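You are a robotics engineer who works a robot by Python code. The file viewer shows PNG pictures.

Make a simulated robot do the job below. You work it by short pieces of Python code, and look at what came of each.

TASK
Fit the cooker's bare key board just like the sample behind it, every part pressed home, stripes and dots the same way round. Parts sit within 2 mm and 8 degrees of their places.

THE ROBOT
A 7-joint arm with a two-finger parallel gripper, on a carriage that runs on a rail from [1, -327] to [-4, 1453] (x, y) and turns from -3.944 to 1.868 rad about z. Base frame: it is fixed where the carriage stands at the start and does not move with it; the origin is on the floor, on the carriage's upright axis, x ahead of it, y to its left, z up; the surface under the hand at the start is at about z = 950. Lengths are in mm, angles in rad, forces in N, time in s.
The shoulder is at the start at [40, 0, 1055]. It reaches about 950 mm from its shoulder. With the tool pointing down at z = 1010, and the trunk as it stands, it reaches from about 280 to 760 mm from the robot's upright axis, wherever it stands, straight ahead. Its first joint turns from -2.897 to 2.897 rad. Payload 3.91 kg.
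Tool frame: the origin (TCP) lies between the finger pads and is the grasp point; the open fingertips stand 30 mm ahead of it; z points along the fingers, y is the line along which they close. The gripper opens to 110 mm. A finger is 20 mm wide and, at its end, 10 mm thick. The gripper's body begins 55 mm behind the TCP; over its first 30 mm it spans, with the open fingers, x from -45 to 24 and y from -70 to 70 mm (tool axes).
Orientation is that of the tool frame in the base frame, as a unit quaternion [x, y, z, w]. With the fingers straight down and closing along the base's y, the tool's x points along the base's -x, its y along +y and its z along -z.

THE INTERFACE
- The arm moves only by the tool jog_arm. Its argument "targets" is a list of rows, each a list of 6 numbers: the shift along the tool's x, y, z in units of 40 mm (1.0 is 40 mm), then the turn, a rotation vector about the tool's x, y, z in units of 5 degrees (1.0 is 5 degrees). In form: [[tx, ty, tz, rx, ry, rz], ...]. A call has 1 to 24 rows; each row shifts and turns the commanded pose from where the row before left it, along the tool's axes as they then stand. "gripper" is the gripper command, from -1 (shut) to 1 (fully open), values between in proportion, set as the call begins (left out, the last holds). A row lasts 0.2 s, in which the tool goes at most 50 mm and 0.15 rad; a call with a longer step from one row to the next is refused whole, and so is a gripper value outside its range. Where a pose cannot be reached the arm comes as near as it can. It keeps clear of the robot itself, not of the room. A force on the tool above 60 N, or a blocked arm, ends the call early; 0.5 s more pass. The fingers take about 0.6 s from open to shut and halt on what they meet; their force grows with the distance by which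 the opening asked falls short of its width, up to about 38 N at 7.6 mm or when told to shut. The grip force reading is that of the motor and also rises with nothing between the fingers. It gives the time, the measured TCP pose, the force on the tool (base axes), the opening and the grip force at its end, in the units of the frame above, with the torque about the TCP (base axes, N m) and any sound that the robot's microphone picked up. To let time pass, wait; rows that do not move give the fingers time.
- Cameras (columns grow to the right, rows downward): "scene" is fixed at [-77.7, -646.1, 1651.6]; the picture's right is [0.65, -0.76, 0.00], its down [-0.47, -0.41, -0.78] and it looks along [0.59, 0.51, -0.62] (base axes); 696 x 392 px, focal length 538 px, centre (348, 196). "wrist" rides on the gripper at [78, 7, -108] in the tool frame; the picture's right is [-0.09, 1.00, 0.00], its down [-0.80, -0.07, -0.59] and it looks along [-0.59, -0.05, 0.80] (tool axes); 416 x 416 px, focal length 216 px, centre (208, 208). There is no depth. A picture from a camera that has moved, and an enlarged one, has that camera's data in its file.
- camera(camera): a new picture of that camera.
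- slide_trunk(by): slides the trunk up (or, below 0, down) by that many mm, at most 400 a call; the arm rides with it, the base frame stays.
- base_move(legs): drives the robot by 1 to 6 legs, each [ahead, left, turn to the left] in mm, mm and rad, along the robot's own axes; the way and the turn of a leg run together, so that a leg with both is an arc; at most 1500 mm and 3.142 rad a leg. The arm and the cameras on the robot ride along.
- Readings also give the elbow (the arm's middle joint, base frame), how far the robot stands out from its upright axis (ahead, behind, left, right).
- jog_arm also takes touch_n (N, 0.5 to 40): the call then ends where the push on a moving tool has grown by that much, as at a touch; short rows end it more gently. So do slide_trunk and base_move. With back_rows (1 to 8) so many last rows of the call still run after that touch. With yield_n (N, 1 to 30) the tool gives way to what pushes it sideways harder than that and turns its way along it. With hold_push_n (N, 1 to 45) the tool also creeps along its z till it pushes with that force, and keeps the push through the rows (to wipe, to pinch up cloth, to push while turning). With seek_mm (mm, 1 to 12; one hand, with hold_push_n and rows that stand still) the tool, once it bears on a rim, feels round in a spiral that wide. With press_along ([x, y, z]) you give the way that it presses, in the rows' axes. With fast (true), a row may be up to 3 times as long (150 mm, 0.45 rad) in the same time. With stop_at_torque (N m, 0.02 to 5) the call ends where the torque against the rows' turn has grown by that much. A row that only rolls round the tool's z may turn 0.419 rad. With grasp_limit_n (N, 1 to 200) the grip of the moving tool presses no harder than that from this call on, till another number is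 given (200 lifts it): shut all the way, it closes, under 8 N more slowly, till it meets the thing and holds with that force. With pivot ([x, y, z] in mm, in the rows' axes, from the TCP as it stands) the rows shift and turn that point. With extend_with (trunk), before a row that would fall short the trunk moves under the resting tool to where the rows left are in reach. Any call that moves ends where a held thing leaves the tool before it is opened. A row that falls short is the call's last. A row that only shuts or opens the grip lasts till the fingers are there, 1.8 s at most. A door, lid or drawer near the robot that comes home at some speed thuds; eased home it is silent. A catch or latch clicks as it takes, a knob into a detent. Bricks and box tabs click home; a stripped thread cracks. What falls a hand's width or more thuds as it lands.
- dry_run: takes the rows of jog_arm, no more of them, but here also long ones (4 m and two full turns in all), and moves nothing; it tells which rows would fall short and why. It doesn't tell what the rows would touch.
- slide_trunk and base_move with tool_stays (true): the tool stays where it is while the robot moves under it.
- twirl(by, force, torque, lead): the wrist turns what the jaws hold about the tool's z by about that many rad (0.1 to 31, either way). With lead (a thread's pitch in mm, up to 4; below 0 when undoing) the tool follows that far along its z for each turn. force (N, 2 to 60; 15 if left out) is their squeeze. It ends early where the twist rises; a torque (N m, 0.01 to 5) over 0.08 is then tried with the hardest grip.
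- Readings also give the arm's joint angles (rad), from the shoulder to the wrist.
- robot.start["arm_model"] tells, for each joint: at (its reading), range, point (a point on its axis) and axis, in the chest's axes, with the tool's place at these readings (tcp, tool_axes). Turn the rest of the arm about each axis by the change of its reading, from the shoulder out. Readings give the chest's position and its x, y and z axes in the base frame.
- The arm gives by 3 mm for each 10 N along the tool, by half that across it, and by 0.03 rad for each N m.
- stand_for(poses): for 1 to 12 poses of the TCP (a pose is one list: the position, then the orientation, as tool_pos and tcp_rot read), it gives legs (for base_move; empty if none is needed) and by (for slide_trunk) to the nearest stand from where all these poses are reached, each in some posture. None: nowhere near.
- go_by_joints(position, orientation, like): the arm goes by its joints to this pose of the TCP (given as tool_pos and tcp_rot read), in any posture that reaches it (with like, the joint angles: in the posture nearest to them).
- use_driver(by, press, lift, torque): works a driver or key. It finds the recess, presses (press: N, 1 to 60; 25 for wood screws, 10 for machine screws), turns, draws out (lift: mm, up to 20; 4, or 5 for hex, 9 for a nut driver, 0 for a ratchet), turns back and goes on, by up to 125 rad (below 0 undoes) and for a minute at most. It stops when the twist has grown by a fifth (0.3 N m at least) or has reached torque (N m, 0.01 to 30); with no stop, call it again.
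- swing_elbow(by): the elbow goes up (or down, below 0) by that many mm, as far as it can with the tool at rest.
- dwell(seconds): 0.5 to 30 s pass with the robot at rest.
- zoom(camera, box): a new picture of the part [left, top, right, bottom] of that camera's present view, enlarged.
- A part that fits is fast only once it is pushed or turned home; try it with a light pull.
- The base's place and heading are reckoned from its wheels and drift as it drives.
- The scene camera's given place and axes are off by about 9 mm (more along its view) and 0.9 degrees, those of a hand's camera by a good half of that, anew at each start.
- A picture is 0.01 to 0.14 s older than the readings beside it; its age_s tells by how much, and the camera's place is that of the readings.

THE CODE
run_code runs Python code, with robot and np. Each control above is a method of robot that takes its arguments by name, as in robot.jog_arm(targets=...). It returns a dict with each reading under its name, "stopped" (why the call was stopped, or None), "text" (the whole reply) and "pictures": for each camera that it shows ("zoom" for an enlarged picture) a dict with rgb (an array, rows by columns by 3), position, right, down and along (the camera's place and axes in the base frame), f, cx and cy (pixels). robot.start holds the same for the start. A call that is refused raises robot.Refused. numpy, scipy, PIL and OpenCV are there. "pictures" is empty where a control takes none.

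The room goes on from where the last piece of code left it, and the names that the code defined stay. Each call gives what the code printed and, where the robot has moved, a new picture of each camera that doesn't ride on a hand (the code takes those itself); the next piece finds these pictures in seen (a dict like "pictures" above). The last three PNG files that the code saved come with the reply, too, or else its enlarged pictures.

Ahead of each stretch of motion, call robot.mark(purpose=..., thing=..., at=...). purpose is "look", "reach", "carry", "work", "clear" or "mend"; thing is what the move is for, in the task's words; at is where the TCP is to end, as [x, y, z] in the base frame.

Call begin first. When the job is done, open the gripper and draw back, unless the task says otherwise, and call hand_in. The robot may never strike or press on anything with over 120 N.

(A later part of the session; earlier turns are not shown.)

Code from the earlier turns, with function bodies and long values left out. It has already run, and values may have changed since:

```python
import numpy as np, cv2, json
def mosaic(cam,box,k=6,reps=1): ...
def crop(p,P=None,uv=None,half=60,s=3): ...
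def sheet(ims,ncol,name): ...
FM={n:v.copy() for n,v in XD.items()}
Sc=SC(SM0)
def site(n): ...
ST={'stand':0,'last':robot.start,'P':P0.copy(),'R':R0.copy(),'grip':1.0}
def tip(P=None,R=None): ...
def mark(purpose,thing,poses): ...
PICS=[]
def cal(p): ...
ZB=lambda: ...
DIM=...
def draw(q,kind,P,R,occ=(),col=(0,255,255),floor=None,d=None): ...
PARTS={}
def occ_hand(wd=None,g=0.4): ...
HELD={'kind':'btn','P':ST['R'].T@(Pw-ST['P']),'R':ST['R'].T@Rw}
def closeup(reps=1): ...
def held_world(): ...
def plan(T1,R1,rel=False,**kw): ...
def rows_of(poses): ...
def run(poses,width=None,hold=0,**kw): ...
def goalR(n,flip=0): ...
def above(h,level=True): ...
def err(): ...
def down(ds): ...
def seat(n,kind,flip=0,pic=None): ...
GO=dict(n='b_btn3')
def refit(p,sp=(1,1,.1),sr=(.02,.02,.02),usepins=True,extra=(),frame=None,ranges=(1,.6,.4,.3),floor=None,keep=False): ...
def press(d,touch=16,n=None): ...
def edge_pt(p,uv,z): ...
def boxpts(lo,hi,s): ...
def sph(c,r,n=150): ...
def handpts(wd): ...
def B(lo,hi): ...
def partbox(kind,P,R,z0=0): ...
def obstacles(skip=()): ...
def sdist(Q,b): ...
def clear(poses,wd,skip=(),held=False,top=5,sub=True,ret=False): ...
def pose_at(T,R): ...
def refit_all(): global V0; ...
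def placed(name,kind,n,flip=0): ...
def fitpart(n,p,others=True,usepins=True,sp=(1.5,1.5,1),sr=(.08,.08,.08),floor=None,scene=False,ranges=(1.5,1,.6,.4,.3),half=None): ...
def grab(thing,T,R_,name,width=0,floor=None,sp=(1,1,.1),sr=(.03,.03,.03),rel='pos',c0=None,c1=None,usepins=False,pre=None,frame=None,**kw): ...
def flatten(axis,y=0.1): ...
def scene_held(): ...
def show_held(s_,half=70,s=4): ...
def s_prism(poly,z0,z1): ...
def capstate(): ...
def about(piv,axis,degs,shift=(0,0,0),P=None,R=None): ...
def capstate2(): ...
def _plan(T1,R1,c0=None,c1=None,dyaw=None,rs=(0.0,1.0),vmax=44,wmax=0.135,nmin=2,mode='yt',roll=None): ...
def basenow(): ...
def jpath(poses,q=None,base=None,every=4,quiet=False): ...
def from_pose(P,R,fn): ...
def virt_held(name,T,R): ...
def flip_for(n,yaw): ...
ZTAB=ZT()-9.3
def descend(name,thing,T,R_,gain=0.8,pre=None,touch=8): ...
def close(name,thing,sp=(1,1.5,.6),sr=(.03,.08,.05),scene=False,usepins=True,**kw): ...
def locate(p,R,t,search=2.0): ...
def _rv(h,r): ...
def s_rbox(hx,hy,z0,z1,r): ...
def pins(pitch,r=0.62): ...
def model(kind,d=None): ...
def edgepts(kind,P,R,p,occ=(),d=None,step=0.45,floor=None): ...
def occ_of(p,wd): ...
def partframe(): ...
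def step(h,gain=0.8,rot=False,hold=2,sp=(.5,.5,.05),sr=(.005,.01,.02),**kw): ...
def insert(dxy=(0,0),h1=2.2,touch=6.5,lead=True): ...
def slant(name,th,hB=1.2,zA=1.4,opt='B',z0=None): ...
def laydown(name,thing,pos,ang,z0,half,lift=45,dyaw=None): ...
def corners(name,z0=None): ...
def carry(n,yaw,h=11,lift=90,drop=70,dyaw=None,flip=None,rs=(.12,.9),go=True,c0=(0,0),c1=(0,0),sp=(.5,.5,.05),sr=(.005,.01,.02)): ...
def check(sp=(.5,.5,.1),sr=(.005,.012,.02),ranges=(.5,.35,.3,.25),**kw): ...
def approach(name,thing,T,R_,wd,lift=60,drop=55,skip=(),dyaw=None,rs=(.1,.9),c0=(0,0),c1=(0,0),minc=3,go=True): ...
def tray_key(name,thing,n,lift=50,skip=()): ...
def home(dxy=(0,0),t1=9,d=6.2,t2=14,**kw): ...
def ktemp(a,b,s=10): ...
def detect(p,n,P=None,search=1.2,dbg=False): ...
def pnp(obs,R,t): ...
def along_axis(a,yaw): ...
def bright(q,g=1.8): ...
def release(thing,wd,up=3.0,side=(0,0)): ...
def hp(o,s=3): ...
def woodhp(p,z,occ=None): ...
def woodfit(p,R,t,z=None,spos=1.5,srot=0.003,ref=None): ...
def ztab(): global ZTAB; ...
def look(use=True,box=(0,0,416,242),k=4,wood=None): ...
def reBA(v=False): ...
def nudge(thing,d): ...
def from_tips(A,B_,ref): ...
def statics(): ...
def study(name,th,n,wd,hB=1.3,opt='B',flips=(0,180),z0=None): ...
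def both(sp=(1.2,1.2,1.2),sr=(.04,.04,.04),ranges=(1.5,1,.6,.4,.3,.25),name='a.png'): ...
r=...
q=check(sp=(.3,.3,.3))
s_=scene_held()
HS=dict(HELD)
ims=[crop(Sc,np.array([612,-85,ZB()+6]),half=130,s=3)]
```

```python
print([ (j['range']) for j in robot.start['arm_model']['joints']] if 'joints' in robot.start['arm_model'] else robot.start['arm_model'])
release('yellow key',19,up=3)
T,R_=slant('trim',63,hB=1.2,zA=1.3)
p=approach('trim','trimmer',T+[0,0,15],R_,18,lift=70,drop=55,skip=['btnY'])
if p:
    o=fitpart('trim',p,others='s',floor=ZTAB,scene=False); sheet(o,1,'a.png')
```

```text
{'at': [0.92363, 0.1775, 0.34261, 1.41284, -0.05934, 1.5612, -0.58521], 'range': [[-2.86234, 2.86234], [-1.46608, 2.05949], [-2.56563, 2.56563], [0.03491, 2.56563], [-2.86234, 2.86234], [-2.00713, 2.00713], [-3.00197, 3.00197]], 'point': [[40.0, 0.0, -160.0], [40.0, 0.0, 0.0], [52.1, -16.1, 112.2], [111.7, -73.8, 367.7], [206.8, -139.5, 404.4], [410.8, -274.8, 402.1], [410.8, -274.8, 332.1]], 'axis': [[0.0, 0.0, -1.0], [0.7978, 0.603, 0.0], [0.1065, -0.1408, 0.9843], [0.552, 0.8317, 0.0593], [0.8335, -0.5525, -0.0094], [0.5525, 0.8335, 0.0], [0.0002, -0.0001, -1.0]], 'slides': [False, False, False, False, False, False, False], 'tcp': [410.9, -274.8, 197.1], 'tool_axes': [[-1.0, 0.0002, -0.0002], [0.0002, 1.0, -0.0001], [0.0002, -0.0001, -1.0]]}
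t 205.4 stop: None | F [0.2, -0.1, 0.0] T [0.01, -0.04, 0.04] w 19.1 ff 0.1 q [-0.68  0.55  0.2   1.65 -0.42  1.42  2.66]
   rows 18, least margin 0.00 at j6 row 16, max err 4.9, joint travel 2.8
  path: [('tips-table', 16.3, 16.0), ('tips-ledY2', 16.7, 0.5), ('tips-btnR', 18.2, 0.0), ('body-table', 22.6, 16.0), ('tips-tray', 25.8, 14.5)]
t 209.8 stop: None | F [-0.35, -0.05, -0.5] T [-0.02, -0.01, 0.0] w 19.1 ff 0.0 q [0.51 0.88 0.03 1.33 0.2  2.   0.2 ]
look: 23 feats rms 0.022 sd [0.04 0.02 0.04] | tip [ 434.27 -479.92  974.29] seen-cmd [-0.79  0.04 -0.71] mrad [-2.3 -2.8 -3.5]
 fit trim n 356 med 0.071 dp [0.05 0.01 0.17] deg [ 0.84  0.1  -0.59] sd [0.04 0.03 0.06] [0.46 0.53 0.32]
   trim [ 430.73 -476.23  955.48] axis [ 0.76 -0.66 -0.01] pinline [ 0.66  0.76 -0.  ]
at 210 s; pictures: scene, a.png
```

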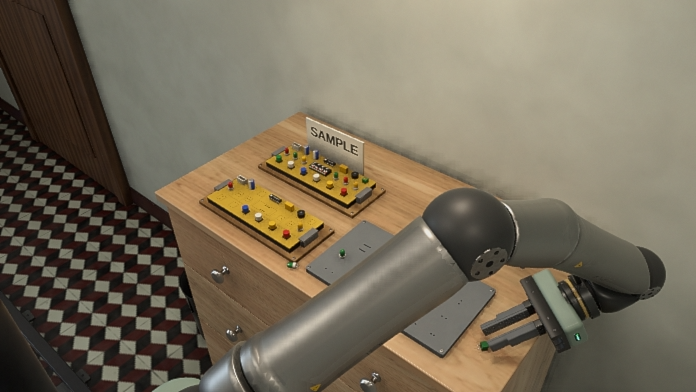

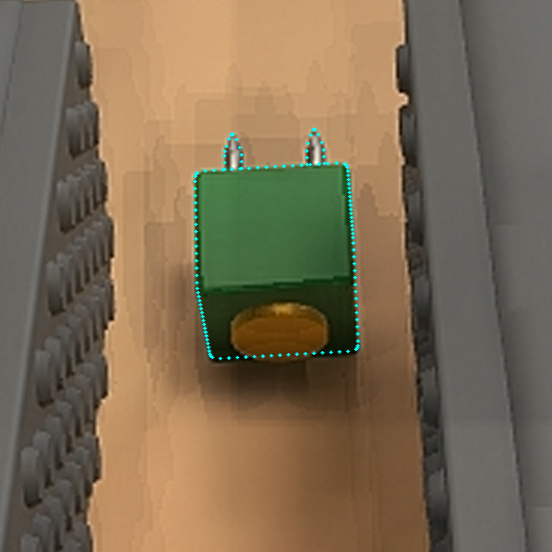

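```python
o=fitpart('trim',p,others='s',floor=ZTAB,scene=True)
T,R_=slant('trim',63,hB=1.2,zA=1.3)
print(robot.dry_run(targets=rows_of(plan(T,R_,vmax=6)))['text'][:300])
p=descend('trim','trimmer',T,R_,pre=16)
o=fitpart('trim',p,others='s',floor=ZTAB,scene=True); corners('trim'); sheet(o,2,'a.png')
```

```text
fit trim n 525 med 0.075 dp [-0.01 -0.03 -0.06] deg [-0.07 -0.11  0.09] sd [0.03 0.03 0.05] [0.4  0.46 0.29]
   trim [ 430.71 -476.26  955.42] axis [ 0.76 -0.65 -0.01] pinline [0.65 0.76 0.  ]
every row is in reach
  clear: tips-table 1.8@4, body-table 7.3@4, fing-table 11.1@4 of 5
t 211.3 stop: None | F [0.4, -0.41, -0.02] T [0.01, 0.03, -0.01] w 16.0 ff 0.0 q [0.52 0.91 0.03 1.33 0.2  1.99 0.2 ]
look: 22 feats rms 0.021 sd [0.04 0.02 0.04] | tip [ 435.39 -480.49  960.22] seen-cmd [-0.2  -0.43 -0.26] mrad [-0.5 -2.8 -3.9]
   low corner 1.50 over surface, board-side corner h 1.70, sideways 0.14
 fit trim n 507 med 0.073 dp [ 0.02  0.02 -0.04] deg [ 0.06 -0.21  0.04] sd [0.03 0.03 0.05] [0.41 0.46 0.29]
   trim [ 430.74 -476.24  955.38] axis [ 0.76 -0.65 -0.01] pinline [0.65 0.76 0.  ]
   low corner 1.50 over surface, board-side corner h 1.72, sideways 0.17
at 211 s; pictures: scene, a.png
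```

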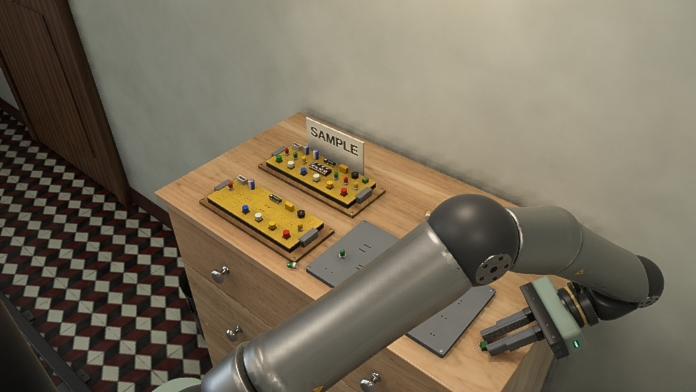

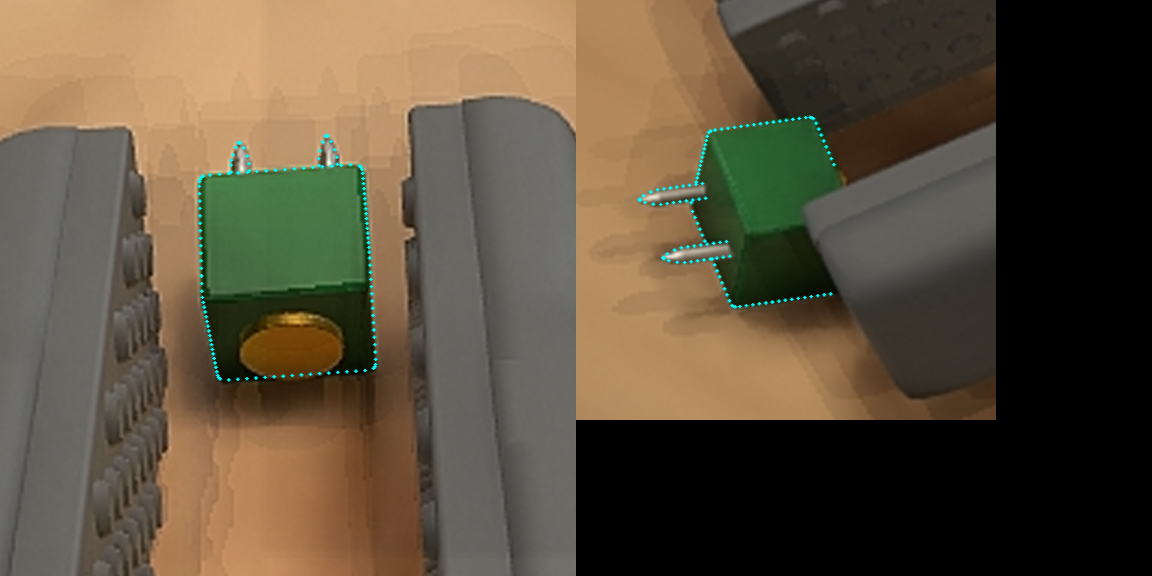

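```python
a=PARTS['trim'][2][:,2]
nudge('trimmer',-a*0.6+np.array([0,0,-0.3])+ST['R'][:,1]*0.1)
o=close('trim','trimmer',sp=(1,1,.2),sr=(.03,.03,.04),scene=True); sheet(o,2,'a.png')
```

```text
t 211.8 stop: None | F [0.5, -1.1, 0.6] T [0.0, 0.04, -0.01] w 16.0 ff 0.1 q [0.52 0.91 0.03 1.33 0.2  1.99 0.2 ]
t 212.8 stop: None | F [-0.29, 0.0, -0.03] T [0.01, 0.04, -0.03] w 9.5 ff 37.8 q [0.52 0.91 0.03 1.33 0.2  1.99 0.2 ]
look: 22 feats rms 0.020 sd [0.04 0.02 0.04] | tip [ 435.37 -480.53  960.27] seen-cmd [ 0.2  -0.85  0.14] mrad [-0.8 -2.3 -2.9]
 fit trim n 202 med 0.061 dp [-0.   -0.12  0.08] deg [ 0.11 -0.63  0.14] sd [0.04 0.05 0.07] [0.89 0.55 0.47]
 held at [-1.49 -0.05 37.8 ] axis [-0.44  0.01 -0.9 ] pinline [0.01 1.   0.  ]
   low corner 1.55 over surface, board-side corner h 1.88, sideways -0.01
at 213 s; pictures: scene, a.png
```

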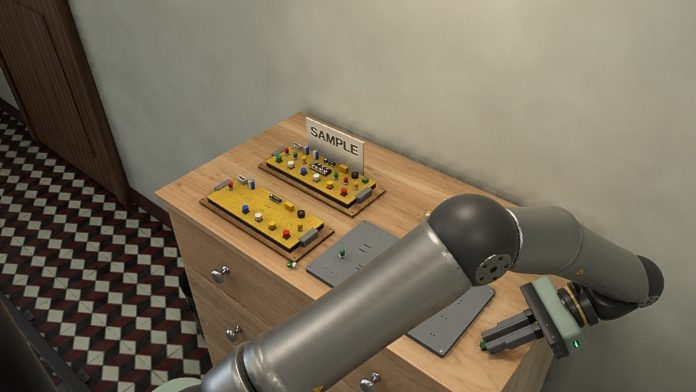

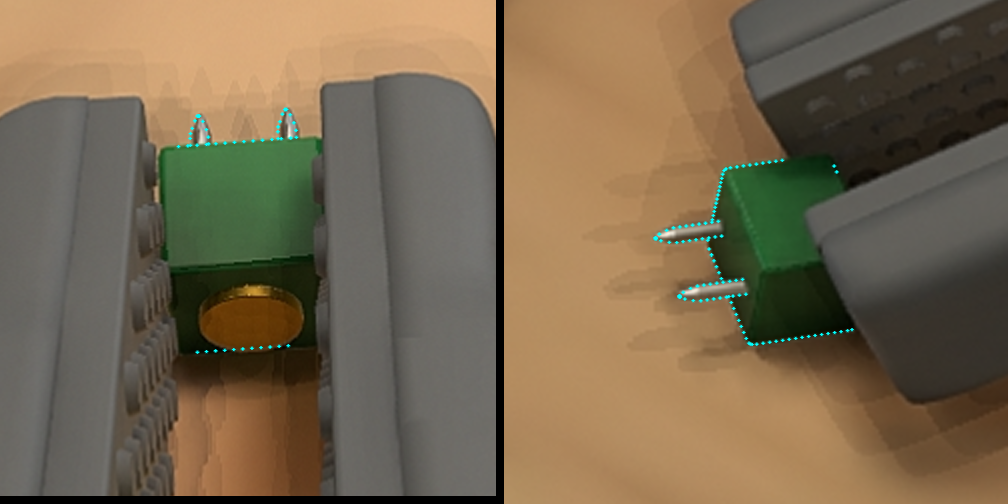

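```python
for dy in (221,):
    carry('b_trim',180,h=11,lift=90,drop=80,dyaw=dy,go=False)
T2,R2=above(11); pl=plan(T2,R2,c0=[0,0,90],c1=[0,0,80],rs=(.12,.9),dyaw=221); jpath(pl,every=2)
```

```text
to [467.14 -88.17 991.05] [179.9 -26.4   0.4]
  clear: tips-buzz 1.8@0, tips-board 1.8@0, tips-clampR 10.3@0, tips-base 15.5@0 of 1
   rows 35, least margin 0.00 at j6 row 0, max err 1.2, joint travel 3.2
  path: [('part-board', np.float64(5.0), 33.0), ('tips-buzz', np.float64(7.8), 33.0), ('tips-board', np.float64(12.8), 33.0), ('part-clampR', np.float64(13.5), 33.0), ('part-buzz', np.float64(14.7), 33.0)]
NOT RUN every row is in reach
     1 [0.52 0.83 0.13 1.37 0.19 2.01 0.28] err 1.2 wrist [ 600. -583. 1106.] elbow [ 307. -466. 1284.]
     3 [0.43 0.76 0.19 1.4  0.05 1.97 0.21] err 0.0 wrist [ 619. -503. 1142.] elbow [ 304. -431. 1306.]
     5 [ 0.32  0.69  0.2   1.45 -0.06  1.91  0.09] err 0.0 wrist [ 622. -430. 1168.] elbow [ 298. -395. 1326.]
     7 [ 0.21  0.61  0.18  1.52 -0.16  1.82 -0.04] err 0.0 wrist [ 612. -365. 1191.] elbow [ 284. -362. 1346.]
     9 [ 0.11  0.53  0.17  1.59 -0.23  1.72 -0.18] err 0.0 wrist [ 590. -309. 1211.] elbow [ 263. -335. 1365.]
     11 [ 0.03  0.44  0.17  1.68 -0.29  1.59 -0.32] err 0.0 wrist [ 561. -265. 1229.] elbow [ 237. -316. 1382.]
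     13 [-0.03  0.36  0.18  1.76 -0.33  1.47 -0.47] err 0.0 wrist [ 529. -233. 1243.] elbow [ 209. -306. 1397.]
     15 [-0.06  0.29  0.19  1.84 -0.34  1.34 -0.65] err 0.0 wrist [ 498. -215. 1255.] elbow [ 182. -301. 1409.]
     17 [-0.08  0.22  0.19  1.9  -0.31  1.21 -0.86] err 0.0 wrist [ 473. -207. 1264.] elbow [ 159. -300. 1418.]
     19 [-0.08  0.18  0.19  1.94 -0.25  1.11 -1.12] err 0.0 wrist [ 457. -207. 1271.] elbow [ 142. -301. 1423.]
     21 [-0.08  0.16  0.19  1.95 -0.15  1.05 -1.41] err 0.0 wrist [ 452. -211. 1275.] elbow [ 135. -302. 1425.]
     23 [-0.07  0.17  0.19  1.93 -0.04  1.05 -1.72] err 0.0 wrist [ 457. -214. 1275.] elbow [ 139. -303. 1424.]
     25 [-0.06  0.21  0.2   1.89  0.05  1.09 -2.01] err 0.0 wrist [ 473. -212. 1273.] elbow [ 155. -302. 1419.]
     27 [-0.06  0.28  0.23  1.81  0.1   1.18 -2.25] err 0.0 wrist [ 497. -201. 1267.] elbow [ 180. -300. 1410.]
     29 [-0.05  0.37  0.29  1.71  0.09  1.3  -2.44] err 0.0 wrist [ 525. -179. 1258.] elbow [ 212. -297. 1396.]
     31 [-0.06  0.49  0.38  1.58  0.03  1.43 -2.56] err 0.0 wrist [ 553. -141. 1244.] elbow [ 250. -291. 1373.]
     33 [-0.09  0.63  0.48  1.48 -0.05  1.5  -2.59] err 0.0 wrist [ 571.  -91. 1215.] elbow [ 289. -278. 1342.]
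     34 [-0.08  0.66  0.5   1.48 -0.07  1.47 -2.57] err 0.0 wrist [ 572.  -87. 1202.] elbow [ 296. -279. 1336.]
   rows 35, least margin 0.00 at j6 row 0, max err 1.2, joint travel 3.2
at 213 s; pictures: scene
```

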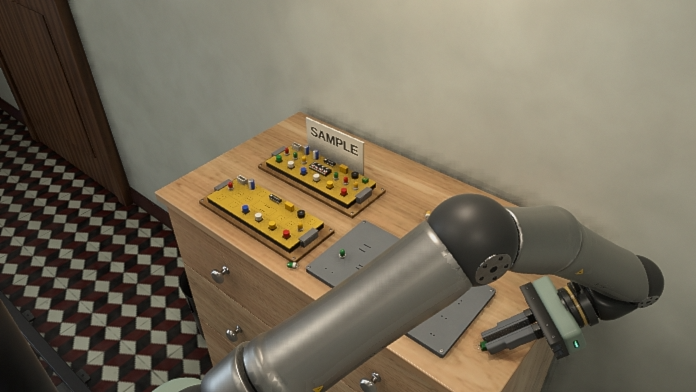

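```python
q=carry('b_trim',180,h=11,lift=90,drop=80,dyaw=221)
if q: both()
```

```text
to [467.14 -88.17 991.05] [179.9 -26.4   0.4]
  clear: tips-buzz 1.8@0, tips-board 1.8@0, tips-clampR 10.3@0, tips-base 15.5@0 of 1
   rows 35, least margin 0.00 at j6 row 0, max err 1.2, joint travel 3.2
  path: [('part-board', np.float64(5.0), 33.0), ('tips-buzz', np.float64(7.8), 33.0), ('tips-board', np.float64(12.8), 33.0), ('part-clampR', np.float64(13.5), 33.0), ('part-buzz', np.float64(14.7), 33.0)]
t 220.9 stop: None | F [0.07, -0.16, -0.43] T [-0.01, -0.02, -0.02] w 9.5 ff 38.0 q [ 0.14  0.78  0.88  1.49 -0.29  1.5  -2.38]
look: 36 feats rms 0.031 sd [0.03 0.02 0.05] | tip [466.82 -88.5  989.43] seen-cmd [-0.31 -0.33 -1.62] mrad [2.  0.3 2.7]
 fit trim n 60 med 0.049 dp [ 0.06  0.15 -0.  ] deg [-0.    0.16 -0.11] sd [0.08 0.11 0.05] [0.28 0.49 0.93]
  pin tips - holes [-0.3  -0.48  3.44] base h 9.44 tilt/yaw deg [ 0.   -0.14  0.15]
 fit trim n 68 med 0.041 dp [0.54 0.21 0.65] deg [-0.19  0.58 -0.05] sd [0.43 0.15 0.6 ] [1.94 0.83 1.54]
  pin tips - holes [ 0.39 -0.53  3.92] base h 9.92 tilt/yaw deg [ 0.07 -0.56 -0.04]
  held [-1.15  0.16 37.04] [-0.45  0.01 -0.89] [0. 1. 0.]
at 221 s; pictures: scene, a.png
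```

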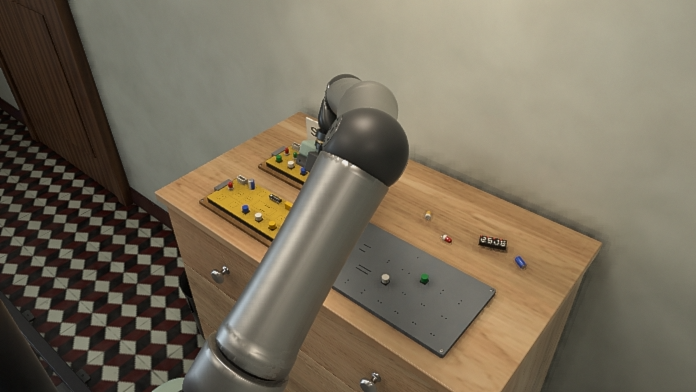

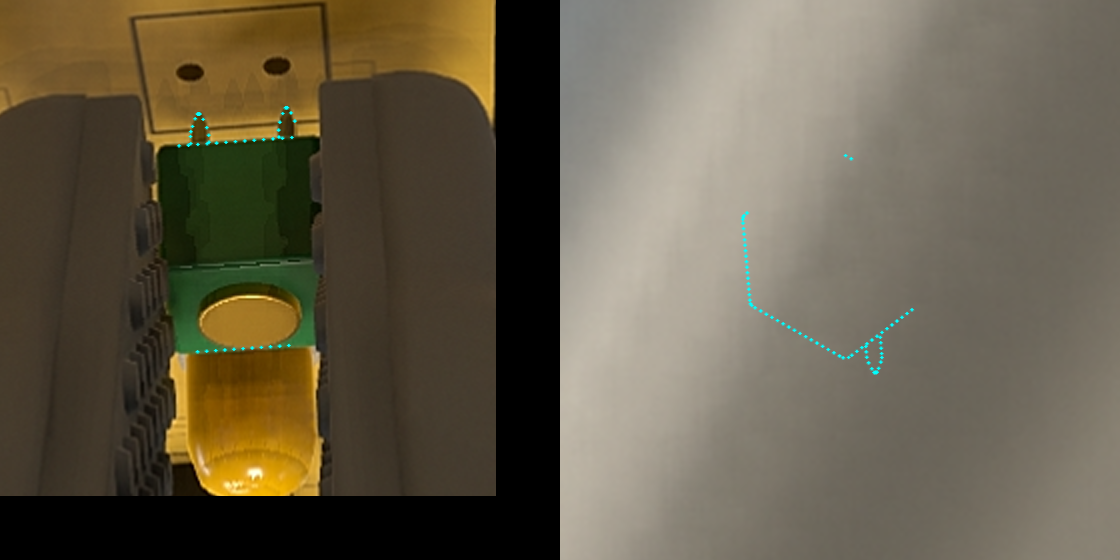

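```python
ax=np.array([-np.sin(np.radians(26.4)),0.007,-np.cos(np.radians(26.4))]); ax/=np.linalg.norm(ax); yy=np.array([0.006,1,0.004]); yy-=ax*(ax@yy); yy/=np.linalg.norm(yy)
HELD['P0']=np.array([-1.49,-0.05,37.8]); HELD['R0']=np.stack([np.cross(yy,ax),yy,ax],1)
q=refit(closeup(),sp=(.5,.5,.05),sr=(.005,.01,.02),frame=partframe(),ranges=(.8,.6,.4,.3,.25)); err()
q2=step(7); sheet([q,q2],2,'a.png')
```

```text
fit trim n 60 med 0.045 dp [ 0.06  0.15 -0.  ] deg [-0.    0.16 -0.12] sd [0.08 0.11 0.05] [0.28 0.49 0.93]
  pin tips - holes [-0.3  -0.48  3.45] base h 9.45 tilt/yaw deg [ 0.01 -0.14  0.12]
t 221.5 stop: None | F [-0.6, -0.06, 0.27] T [0.02, 0.03, 0.01] w 9.5 ff 38.2 q [ 0.14  0.78  0.88  1.49 -0.3   1.5  -2.38]
look: 33 feats rms 0.033 sd [0.03 0.03 0.05] | tip [467.4  -87.73 987.52] seen-cmd [ 0.08  0.12 -0.76] mrad [1.7 1.1 1.8]
 fit trim n 62 med 0.041 dp [ 0.15  0.15 -0.  ] deg [-0.01  0.1  -0.15] sd [0.08 0.11 0.05] [0.28 0.48 0.89]
  pin tips - holes [0.26 0.29 1.63] base h 7.63 tilt/yaw deg [-0.02 -0.04  0.09]
at 222 s; pictures: scene, a.png
```

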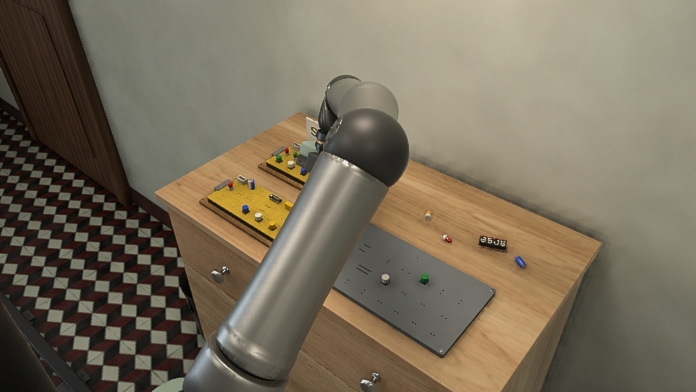

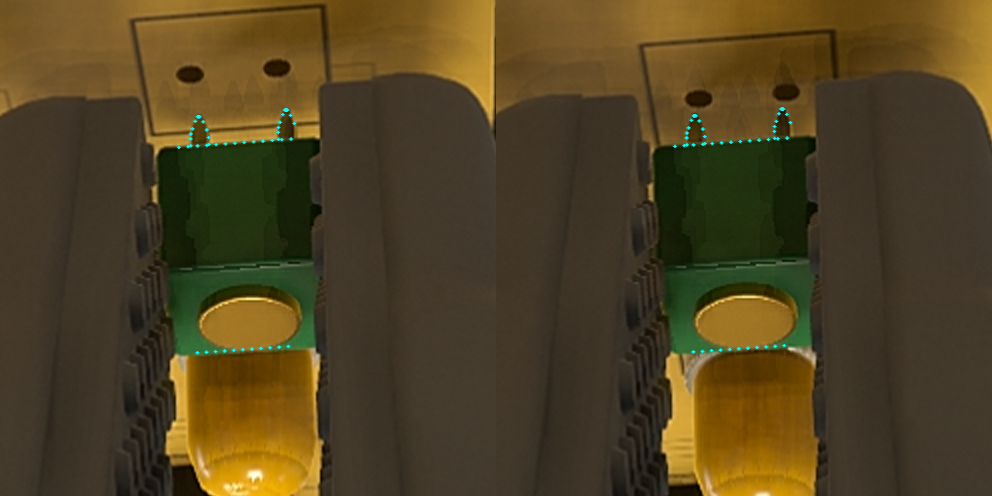

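```python
r=insert(dxy=(0.05,0.05),h1=2.2,touch=9,lead=True)
q=check(sp=(.3,.3,.1),sr=(.005,.04,.02)); sheet([q],1,'a.png')
```

```text
t 223.4 stop: None | F [0.3, 0.2, 5.3] T [-0.01, 0.07, 0.0] w 9.5 ff 37.6 q [ 0.14  0.79  0.88  1.49 -0.3   1.5  -2.38]
look: 27 feats rms 0.028 sd [0.04 0.04 0.06] | tip [467.38 -87.72 984.23] seen-cmd [0.26 0.34 1.53] mrad [1.4 1.7 1.6]
 fit trim n 41 med 0.037 dp [ 0.24 -0.04 -0.01] deg [-0.01 -0.25 -0.08] sd [0.12 0.15 0.1 ] [0.29 1.39 0.96]
  pin tips - holes [ 0.18  0.5  -1.56] base h 4.43 tilt/yaw deg [0.06 0.37 0.1 ]
at 223 s; pictures: scene, a.png
```

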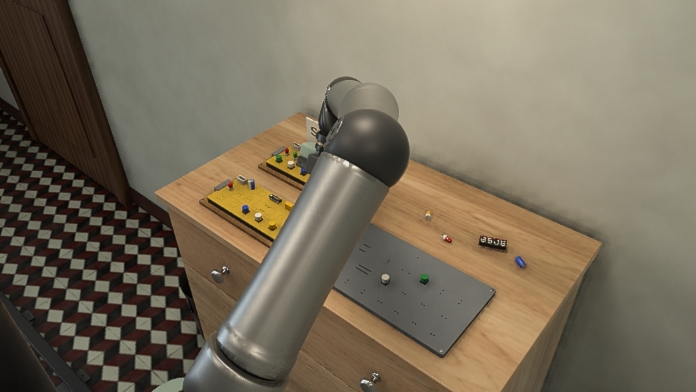

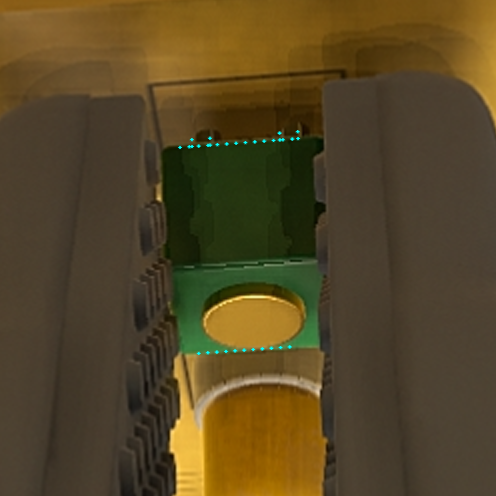

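```python
r=press(6.8,touch=14)
q=check(sp=(.3,.3,.3),sr=(.005,.04,.02)); sheet([q],1,'a.png')
```

```text
t 225.2 stop: None | F [0.44, -0.38, 10.09] T [-0.03, 0.17, -0.02] w 9.5 ff 38.4 q [ 0.14  0.79  0.88  1.49 -0.3   1.49 -2.38]
   > heard: snap
look: 27 feats rms 0.030 sd [0.03 0.04 0.05] | tip [467.39 -88.06 980.02] seen-cmd [ 0.27 -0.    4.12] mrad [1.9 4.2 1.9]
 fit trim n 34 med 0.038 dp [ 0.18  0.   -0.09] deg [-0.01 -0.61 -0.15] sd [0.18 0.3  0.26] [0.29 1.45 0.96]
  pin tips - holes [ 0.05  0.11 -5.82] base h 0.18 tilt/yaw deg [0.02 0.87 0.12]
at 225 s; pictures: scene, a.png
```

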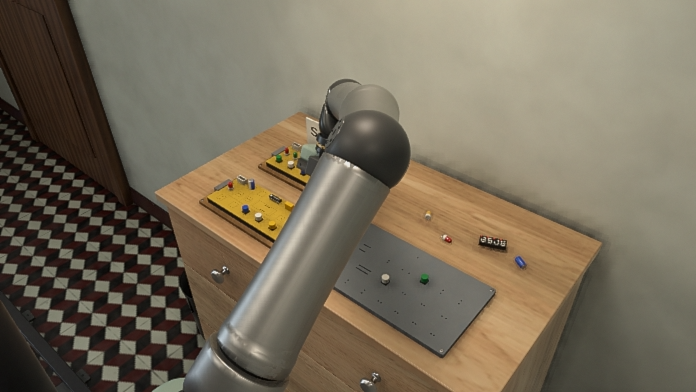

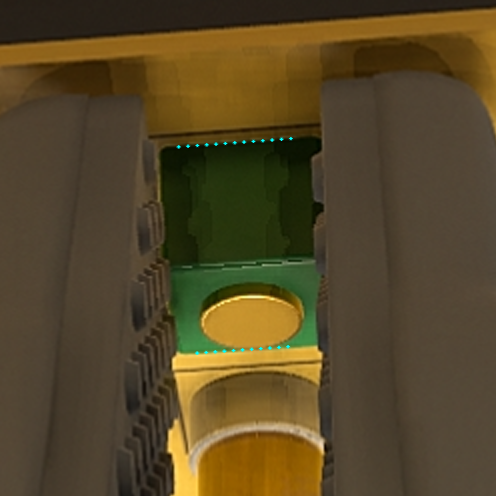

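```python
r=press(1.0,touch=5); q=check(sp=(.3,.3,.3),sr=(.005,.04,.02))
placed('trim','trim','b_trim',GO['flip']); HS=dict(HELD)
print(PARTS['capL'][2], [ (f,goalR('b_cap2',f)[:,1].round(2)) for f in (0,180)])
for th in (55,60,65):
    study('capL',th,'b_cap2',19,hB=1.5)
HELD.clear(); HELD.update(HS)
T,R_=slant('capL',62,hB=1.5,zA=1.4)
for dy in (57,-303):
    print(dy); pl=plan(T+[0,0,15],R_,c0=[0,0,90],c1=[0,0,60],rs=(.1,.9),dyaw=dy); jpath(pl,every=4); clear(pl[1:],19,skip=['trim','capL'])
    print(robot.dry_run(targets=rows_of(pl if len(pl)<=24 else pl[::-1][::2][::-1]))['text'][:400])
```

```text
t 226.0 stop: None | F [0.18, -0.6, 12.14] T [-0.02, 0.22, 0.02] w 9.5 ff 37.6 q [ 0.14  0.79  0.88  1.49 -0.3   1.49 -2.38]
look: 27 feats rms 0.029 sd [0.03 0.04 0.05] | tip [467.4  -88.05 979.96] seen-cmd [0.27 0.01 5.06] mrad [1.9 5.4 2. ]
 fit trim n 34 med 0.040 dp [ 0.18  0.   -0.09] deg [-0.01 -0.6  -0.15] sd [0.18 0.3  0.26] [0.29 1.45 0.96]
  pin tips - holes [ 0.04  0.12 -5.87] base h 0.13 tilt/yaw deg [0.01 0.93 0.13]
[[-0.83  0.01 -0.55]
 [ 0.55 -0.01 -0.83]
 [-0.01 -1.    0.  ]] [(0, array([1., 0., 0.])), (180, array([-1., -0.,  0.]))]
capL 55 pick [-124.   55.    0.]  clear: tips-table 1.4@0, fing-table 14.5@0, body-table 20.8@0 of 1
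    place flip 0 [ -0. -35.   0.]  clear: tips-board 1.5@0, tips-capT 3.2@0, tips-ic 4.9@0, fing-capT 14.5@0 of 1
    place flip 180 [180. -35.   0.]  clear: cam-sign -4.2@0, tips-board 1.5@0, tips-capT 3.2@0, tips-ic 4.7@0 of 1
capL 60 pick [-124.   60.    0.]  clear: tips-table 1.4@0, fing-table 12.3@0, body-table 12.9@0 of 1
    place flip 0 [ -0. -30.  -0.]  clear: tips-board 1.5@0, tips-capT 3.2@0, tips-ic 4.8@0, fing-capT 13.7@0 of 1
    place flip 180 [180. -30.  -0.]  clear: tips-board 1.5@0, cam-sign 3.1@0, tips-capT 3.2@0, tips-ic 4.7@0 of 1
capL 65 pick [-124.   65.    0.]  clear: tips-table 1.4@0, body-table 4.8@0, fing-table 10.1@0 of 1
    place flip 0 [ -0. -25.  -0.]  clear: tips-board 1.5@0, tips-capT 3.2@0, tips-ic 4.8@0, fing-capT 12.8@0 of 1
    place flip 180 [180. -25.  -0.]  clear: tips-board 1.5@0, tips-capT 3.2@0, tips-ic 4.7@0, fing-capT 13.0@0 of 1
57
     3 [ 0.31  0.58  0.88  1.6  -0.38  1.36 -2.68] err 0.0 wrist [ 551. -160. 1257.] elbow [ 267. -359. 1360.]
     7 [ 0.92  0.61  1.35  1.88 -0.71  0.94 -2.91] err 0.0 wrist [ 494. -280. 1259.] elbow [ 205. -472. 1363.]
     11 [ 1.22  1.45  1.87  1.96 -1.37  1.09 -3.  ] err 31.5 wrist [ 476. -440. 1202.] elbow [ 201. -658. 1111.]
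     15 [ 1.09  2.06  2.32  1.64 -1.44  1.42 -3.  ] err 240.4 wrist [ 519. -603. 1112.] elbow [ 225. -612.  900.]
     16 [ 1.09  2.06  2.32  1.63 -1.45  1.41 -3.  ] err 253.3 wrist [ 520. -608. 1109.] elbow [ 224. -613.  900.]
   rows 17, least margin 0.00 at j7 row 10, max err 253.3, joint travel 2.5
  clear: tips-table 16.4@15, body-table 24.7@15, fing-table 26.5@15, tips-disp 32.4@15, tips-board 37.2@0 of 16
would fall short: row 12, 13, 14, 15, 16, 17 (row 12: joint 7 at its end (1 is at the shoulder); short by 8.0 mm and 0.052 rad; another posture of the arm reaches the last pose; with extend_with the robot looks for a place from which the rows are in reach)
-303
     3 [ 0.2   0.6   0.72  1.56 -0.13  1.38 -2.3 ] err 0.0 wrist [ 569. -158. 1237.] elbow [ 278. -340. 1354.]
     7 [ 0.13  0.42  0.47  1.69  0.01  1.17 -1.99] err 0.0 wrist [ 539. -201. 1256.] elbow [ 226. -324. 1390.]
     11 [-0.04  0.34  0.23  1.74 -0.01  1.08 -1.52] err 0.0 wrist [ 523. -209. 1264.] elbow [ 201. -302. 1402.]
     15 [-0.19  0.37  0.05  1.67 -0.1   1.15 -0.99] err 0.0 wrist [ 539. -203. 1266.] elbow [ 211. -283. 1396.]
     19 [-0.23  0.49 -0.06  1.5  -0.1   1.35 -0.54] err 0.0 wrist [ 586. -213. 1260.] elbow [ 247. -270. 1373.]
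     23 [-0.17  0.64 -0.12  1.29  0.01  1.6  -0.17] err 0.0 wrist [ 645. -257. 1248.] elbow [ 295. -277. 1338.]
     27 [-0.02  0.78 -0.1   1.1   0.19  1.79  0.21] err 0.0 wrist [ 687. -339. 1230.] elbow [ 333. -315. 1301.]
     31 [0.19 0.83 0.01 1.06 0.38 1.82 0.61] err 0.0 wrist [ 689. -440. 1206.] elbow [ 342. -375. 1283.]
     35 [0.4  0.8  0.1  1.21 0.61 1.63 0.89] err 0.0 wrist [ 643. -531. 1176.] elbow [ 317. -429. 1294.]
     39 [0.55 0.71 0.12 1.5  0.92 1.34 0.97] err 0.0 wrist [ 565. -584. 1139.] elbow [ 278. -457. 1320.]
     43 [0.62 0.74 0.11 1.62 1.18 1.15 0.88] err 0.0 wrist [ 523. -610. 1086.] elbow [ 272. -479. 1312.]
   rows 44, least margin 0.17 at j6 row 29, max err 0.0, joint travel 4.0
  clear: tips-table 16.4@42, body-table 24.7@42, fing-table 26.5@42, tips-disp 32.4@42, tips-board 32.4@0 of 43
every row is in reach
at 226 s; pictures: scene, 2063_zoom.png, 2064_zoom.png, 2065_zoom.png
```

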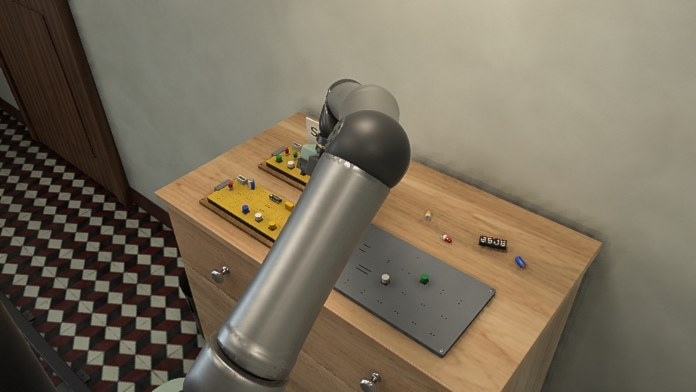

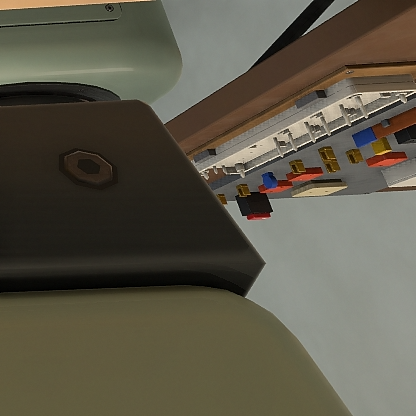

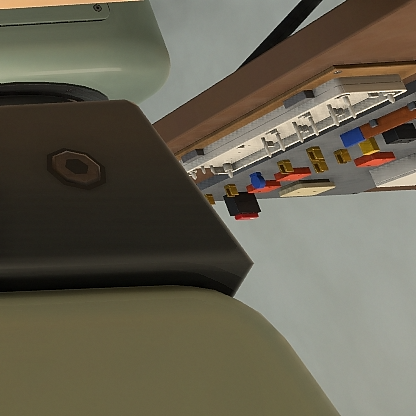

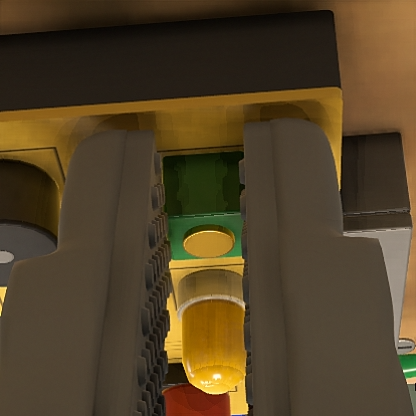

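```python
release('trimmer',13.5,up=4)
T,R_=slant('capL',63,hB=1.6,zA=1.4)
pl=plan(T+[0,0,15],R_,c0=[0,0,90],c1=[0,0,60],rs=(.12,.9),dyaw=-303); jpath(pl,quiet=True); clear(pl[1:],19,skip=['trim','capL']); clear(pl[:3],13.5,skip=['trim'])
print([round(float(tip(*x)[2]-ZB()),1) for x in pl[:6]])
# fingers stay narrow till they are above the parts, then open on the way
mark('reach','capacitor',pl); r=run(pl[:3]); 
if not r['stopped']: r=run(pl[3:],width=19.5,hold=2)
p=look(); reBA(); p=cal(p)
o=fitpart('capL',p,others='s',floor=ZTAB,scene=True,sr=(.05,.05,.05)); sheet(o,2,'a.png')
```

```text
t 226.7 stop: None | F [0.6, 0.9, 0.8] T [0.01, 0.02, 0.01] w 13.6 ff 0.1 q [ 0.14  0.79  0.88  1.5  -0.3   1.49 -2.37]
   rows 45, least margin 0.15 at j6 row 30, max err 0.0, joint travel 4.0
  clear: tips-table 16.4@43, body-table 23.1@43, fing-table 26.0@43, tips-disp 32.5@43, tips-board 37.8@0 of 44
  clear: tips-buzz 12.7@0, tips-board 17.1@0, tips-ledY2 23.9@0, tips-clampR 24.5@0, tips-base 30.6@0 of 3
[21.4, 39.8, 45.7, 49.1, 51.6, 53.5]
t 227.8 stop: None | F [0.5, -0.4, -0.7] T [-0.05, -0.03, 0.02] w 13.6 ff 0.1 q [ 0.24  0.69  0.87  1.5  -0.24  1.48 -2.33]
t 236.9 stop: None | F [0.55, 0.03, 0.18] T [0.01, -0.02, -0.03] w 19.6 ff 0.1 q [0.61 0.74 0.08 1.62 1.2  1.18 0.87]
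look: 0 feats + wood n 69749 corr 0.99 sd [0.04 0.04 0.05] | tip [ 637.48 -438.67  976.21] seen-cmd [-0.18 -0.8   1.14] mrad [ 1.  -0.6  4.4]
 fit cap n 528 med 0.087 dp [ 0.1   0.08 -0.02] deg [ 0.26 -0.51  0.12] sd [0.06 0.05 0.09] [0.74 1.05 0.21]
   capL [ 641.16 -432.69  955.84] axis [-0.55 -0.83 -0.01] pinline [ 0.01 -0.   -1.  ]
at 237 s; pictures: scene, a.png
```

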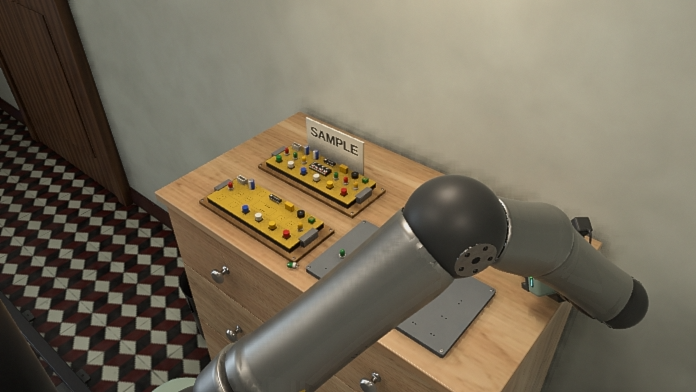

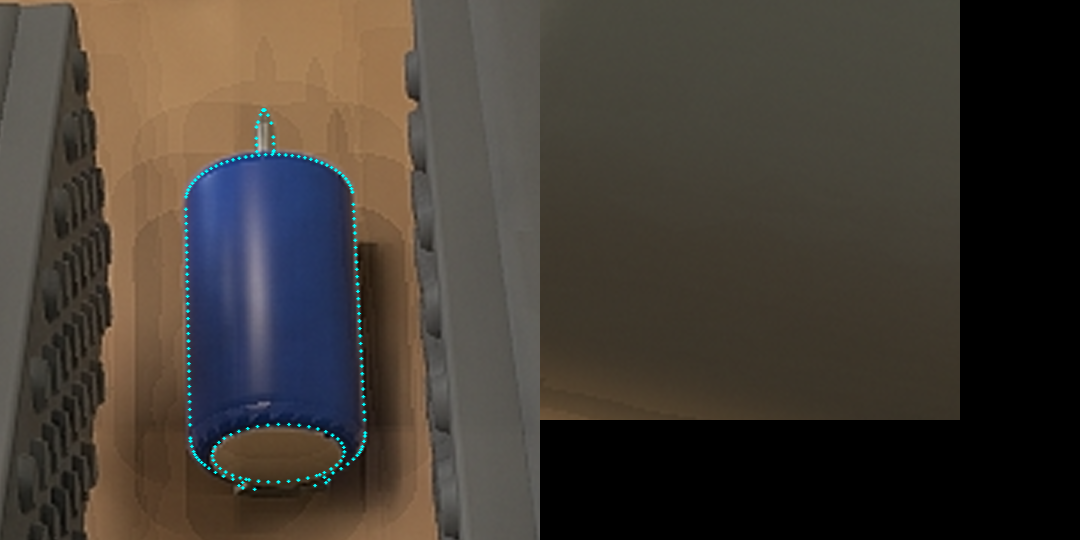

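```python
T,R_=slant('capL',63,hB=2.5,zA=1.5)
p=descend('capL','capacitor',T,R_,pre=17.5)
o=fitpart('capL',p,others='s',floor=ZTAB,sr=(.05,.05,.05)); corners('capL'); sheet(o,1,'a.png')
```

```text
clear: tips-table 0.8@4, body-table 6.6@4, fing-table 10.2@4 of 5
t 238.6 stop: None | F [0.04, 0.34, 0.12] T [-0.01, 0.0, -0.01] w 17.8 ff 0.0 q [0.61 0.77 0.09 1.62 1.22 1.18 0.83]
look: 0 feats + wood n 70213 corr 0.99 sd [0.04 0.04 0.04] | tip [ 637.01 -438.51  960.52] seen-cmd [-0.35 -0.43  1.03] mrad [-0.5 -2.2  2.3]
   low corner 1.80 over surface, board-side corner h 2.57, sideways 0.22
 fit cap n 531 med 0.095 dp [-0.13 -0.06  0.06] deg [-0.31 -0.2   0.  ] sd [0.06 0.05 0.09] [0.76 1.1  0.21]
   capL [ 641.02 -432.75  955.91] axis [-0.55 -0.83 -0.  ] pinline [ 0.02 -0.01 -1.  ]
   low corner 1.80 over surface, board-side corner h 2.48, sideways 0.14
at 239 s; pictures: scene, a.png
```

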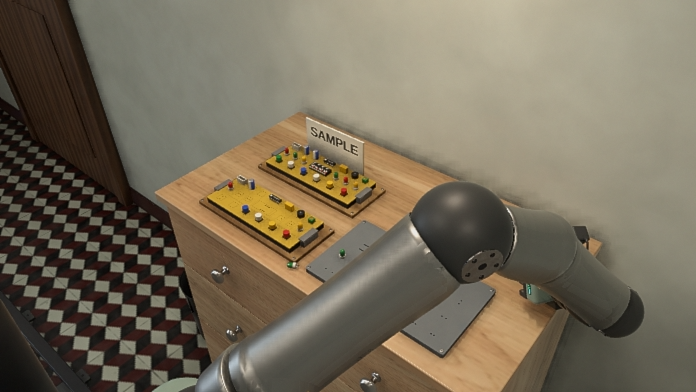

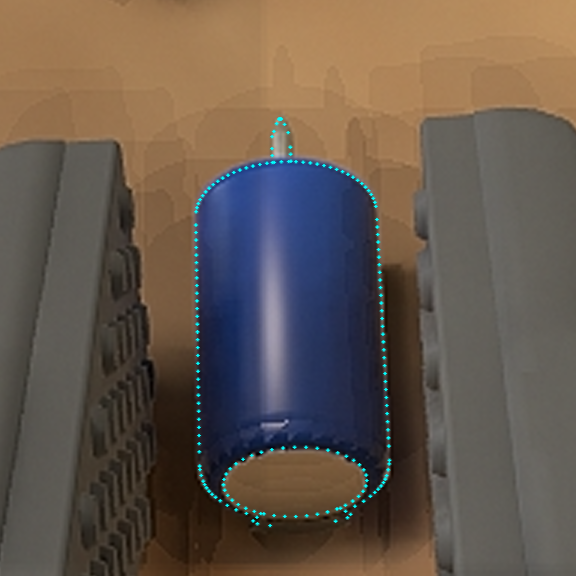

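```python
o=close('capL','capacitor',sp=(1,1,.1),sr=(.06,.015,.05)); sheet(o,1,'a.png')
carry('b_cap2',180,h=11,lift=90,drop=90,dyaw=304,flip=180,go=False)
T2,R2=above(11); pl=plan(T2,R2,c0=[0,0,90],c1=[0,0,90],rs=(.1,.85),dyaw=304); jpath(pl,every=4); clear(pl[1:],11,skip=['capL'],held=True,top=8); print(goalR('b_cap2',180)[:,1])
```

```text
t 239.5 stop: None | F [-0.27, 0.19, 0.22] T [0.02, -0.01, 0.01] w 10.9 ff 38.2 q [0.61 0.77 0.09 1.62 1.22 1.18 0.83]
look: 0 feats + wood n 70683 corr 0.99 sd [0.04 0.04 0.04] | tip [ 636.99 -438.41  960.71] seen-cmd [-0.3  -0.25  1.02] mrad [-0.5 -2.   2. ]
 fit cap n 128 med 0.055 dp [-0.28  0.03  0.01] deg [-0.11  0.69 -0.53] sd [0.1 0.1 0.1] [2.31 0.5  0.44]
 held at [-1.06  0.16 38.6 ] axis [-0.46 -0.01 -0.89] pinline [-0.89  0.02  0.46]
   low corner 1.99 over surface, board-side corner h 2.53, sideways 0.02
  to [466.8   52.75 991.87] [179.3 -27.5  -0.7]
  clear: tips-board 2.3@0, tips-capT 3.7@0, tips-ic 5.3@0, cam-sign 9.3@0 of 1
   rows 45, least margin 0.20 at j6 row 14, max err 0.0, joint travel 4.2
  path: [('part-board', np.float64(5.0), 43.0), ('tips-capT', np.float64(7.3), 43.0), ('tips-ic', np.float64(12.1), 43.0), ('tips-board', np.float64(13.3), 43.0), ('part-capT', np.float64(16.6), 43.0)]
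NOT RUN every row is in reach
     3 [0.51 0.7  0.08 1.52 0.97 1.34 0.94] err 0.0 wrist [ 564. -574. 1133.] elbow [ 281. -449. 1321.]
     7 [0.39 0.79 0.14 1.24 0.62 1.61 0.92] err 0.0 wrist [ 646. -513. 1175.] elbow [ 316. -425. 1297.]
     11 [0.25 0.84 0.22 1.05 0.31 1.79 0.74] err 0.0 wrist [ 695. -413. 1209.] elbow [ 341. -386. 1281.]
     15 [0.09 0.8  0.22 1.05 0.05 1.82 0.41] err 0.0 wrist [ 695. -303. 1236.] elbow [ 339. -335. 1293.]
     19 [-0.06  0.68  0.19  1.2  -0.11  1.67  0.04] err 0.0 wrist [ 654. -211. 1257.] elbow [ 308. -293. 1327.]
     23 [-0.15  0.54  0.19  1.4  -0.2   1.44 -0.35] err 0.0 wrist [ 595. -157. 1271.] elbow [ 265. -275. 1362.]
     27 [-0.17  0.43  0.23  1.56 -0.18  1.22 -0.79] err 0.0 wrist [ 546. -138. 1279.] elbow [ 228. -275. 1386.]
     31 [-0.15  0.39  0.27  1.62 -0.04  1.13 -1.34] err 0.0 wrist [ 528. -136. 1280.] elbow [ 216. -280. 1393.]
     35 [-0.14  0.45  0.31  1.55  0.08  1.21 -1.87] err 0.0 wrist [ 544. -122. 1273.] elbow [ 236. -277. 1382.]
     39 [-0.2   0.61  0.37  1.36  0.09  1.44 -2.27] err 0.0 wrist [ 576.  -68. 1258.] elbow [ 279. -254. 1347.]
     43 [-0.36  0.82  0.45  1.13  0.    1.6  -2.4 ] err 0.0 wrist [ 577.   45. 1214.] elbow [ 317. -196. 1290.]
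     44 [-0.37  0.83  0.45  1.14  0.    1.57 -2.4 ] err 0.0 wrist [ 575.   49. 1200.] elbow [ 320. -193. 1286.]
   rows 45, least margin 0.18 at j6 row 13, max err 0.0, joint travel 4.3
  clear: part-board 5.0@43, tips-capT 7.2@43, tips-ic 12.1@43, tips-board 13.3@43, part-capT 16.6@43, cam-sign 16.7@43, part-ic 18.4@43, part-base 18.7@43 of 44
[-1. -0.  0.]
at 240 s; pictures: scene, a.png
```

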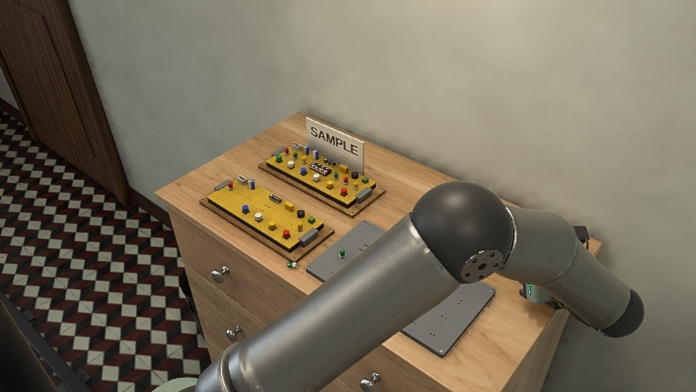

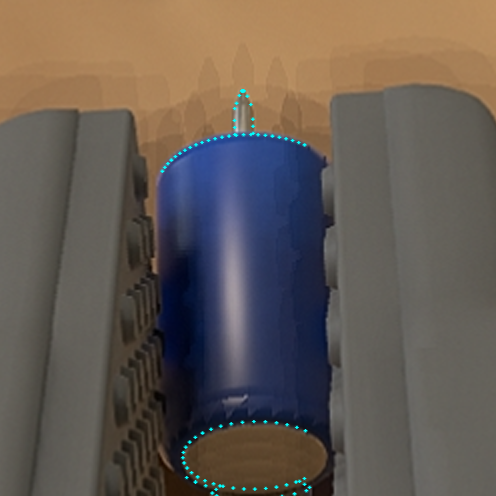

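```python
q=carry('b_cap2',180,h=11,lift=90,drop=90,dyaw=304,flip=180,rs=(.1,.85))
if q:
    s_=scene_held(); w_=mosaic('scene',[230,90,350,210],reps=1); sheet([q,show_held(s_),w_],3,'a.png')
```

```text
to [466.8   52.75 991.87] [179.3 -27.5  -0.7]
  clear: tips-board 2.3@0, tips-capT 3.7@0, tips-ic 5.3@0, cam-sign 9.3@0 of 1
   rows 45, least margin 0.18 at j6 row 13, max err 0.0, joint travel 4.3
  path: [('part-board', np.float64(5.0), 43.0), ('tips-capT', np.float64(7.3), 43.0), ('tips-ic', np.float64(12.1), 43.0), ('tips-board', np.float64(13.3), 43.0), ('part-capT', np.float64(16.6), 43.0)]
t 249.4 stop: None | F [0.05, 0.03, 0.23] T [0.01, 0.0, 0.02] w 9.7 ff 38.0 q [-0.17  0.96  0.89  1.13 -0.31  1.61 -2.19]
look: 25 feats rms 0.037 sd [0.06 0.06 0.1 ] | tip [467.43  52.38 991.85] seen-cmd [ 0.63 -0.37 -0.02] mrad [-5.7  4.6 -1.2]
 fit cap n 58 med 0.044 dp [ 0.35 -0.41 -0.  ] deg [ 0.    0.08 -0.25] sd [0.1  0.16 0.05] [0.29 0.54 0.69]
  pin tips - holes [ 0.58 -0.05  5.35] base h 11.35 tilt/yaw deg [-0.57  0.19 -0.07]
at 249 s; pictures: scene
```

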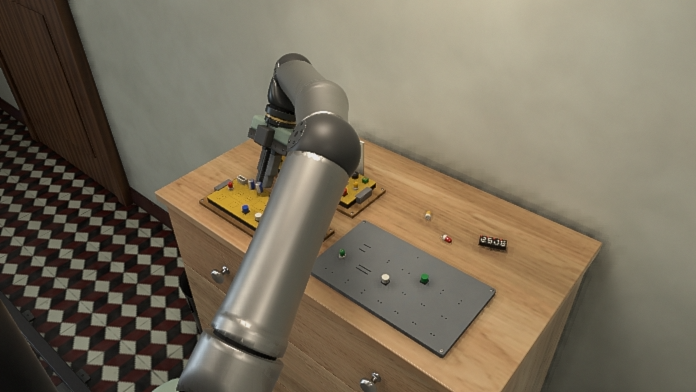

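```python
pc=closeup(reps=2); Pw,Rw=held_world()
sheet([draw(crop(pc,Pw+Rw[:,2]*8,half=160,s=2),'cap',Pw,Rw,occ_hand()),show_held(s_,half=100,s=3)],2,'a.png')
```

```text
at 249 s; pictures: a.png
```

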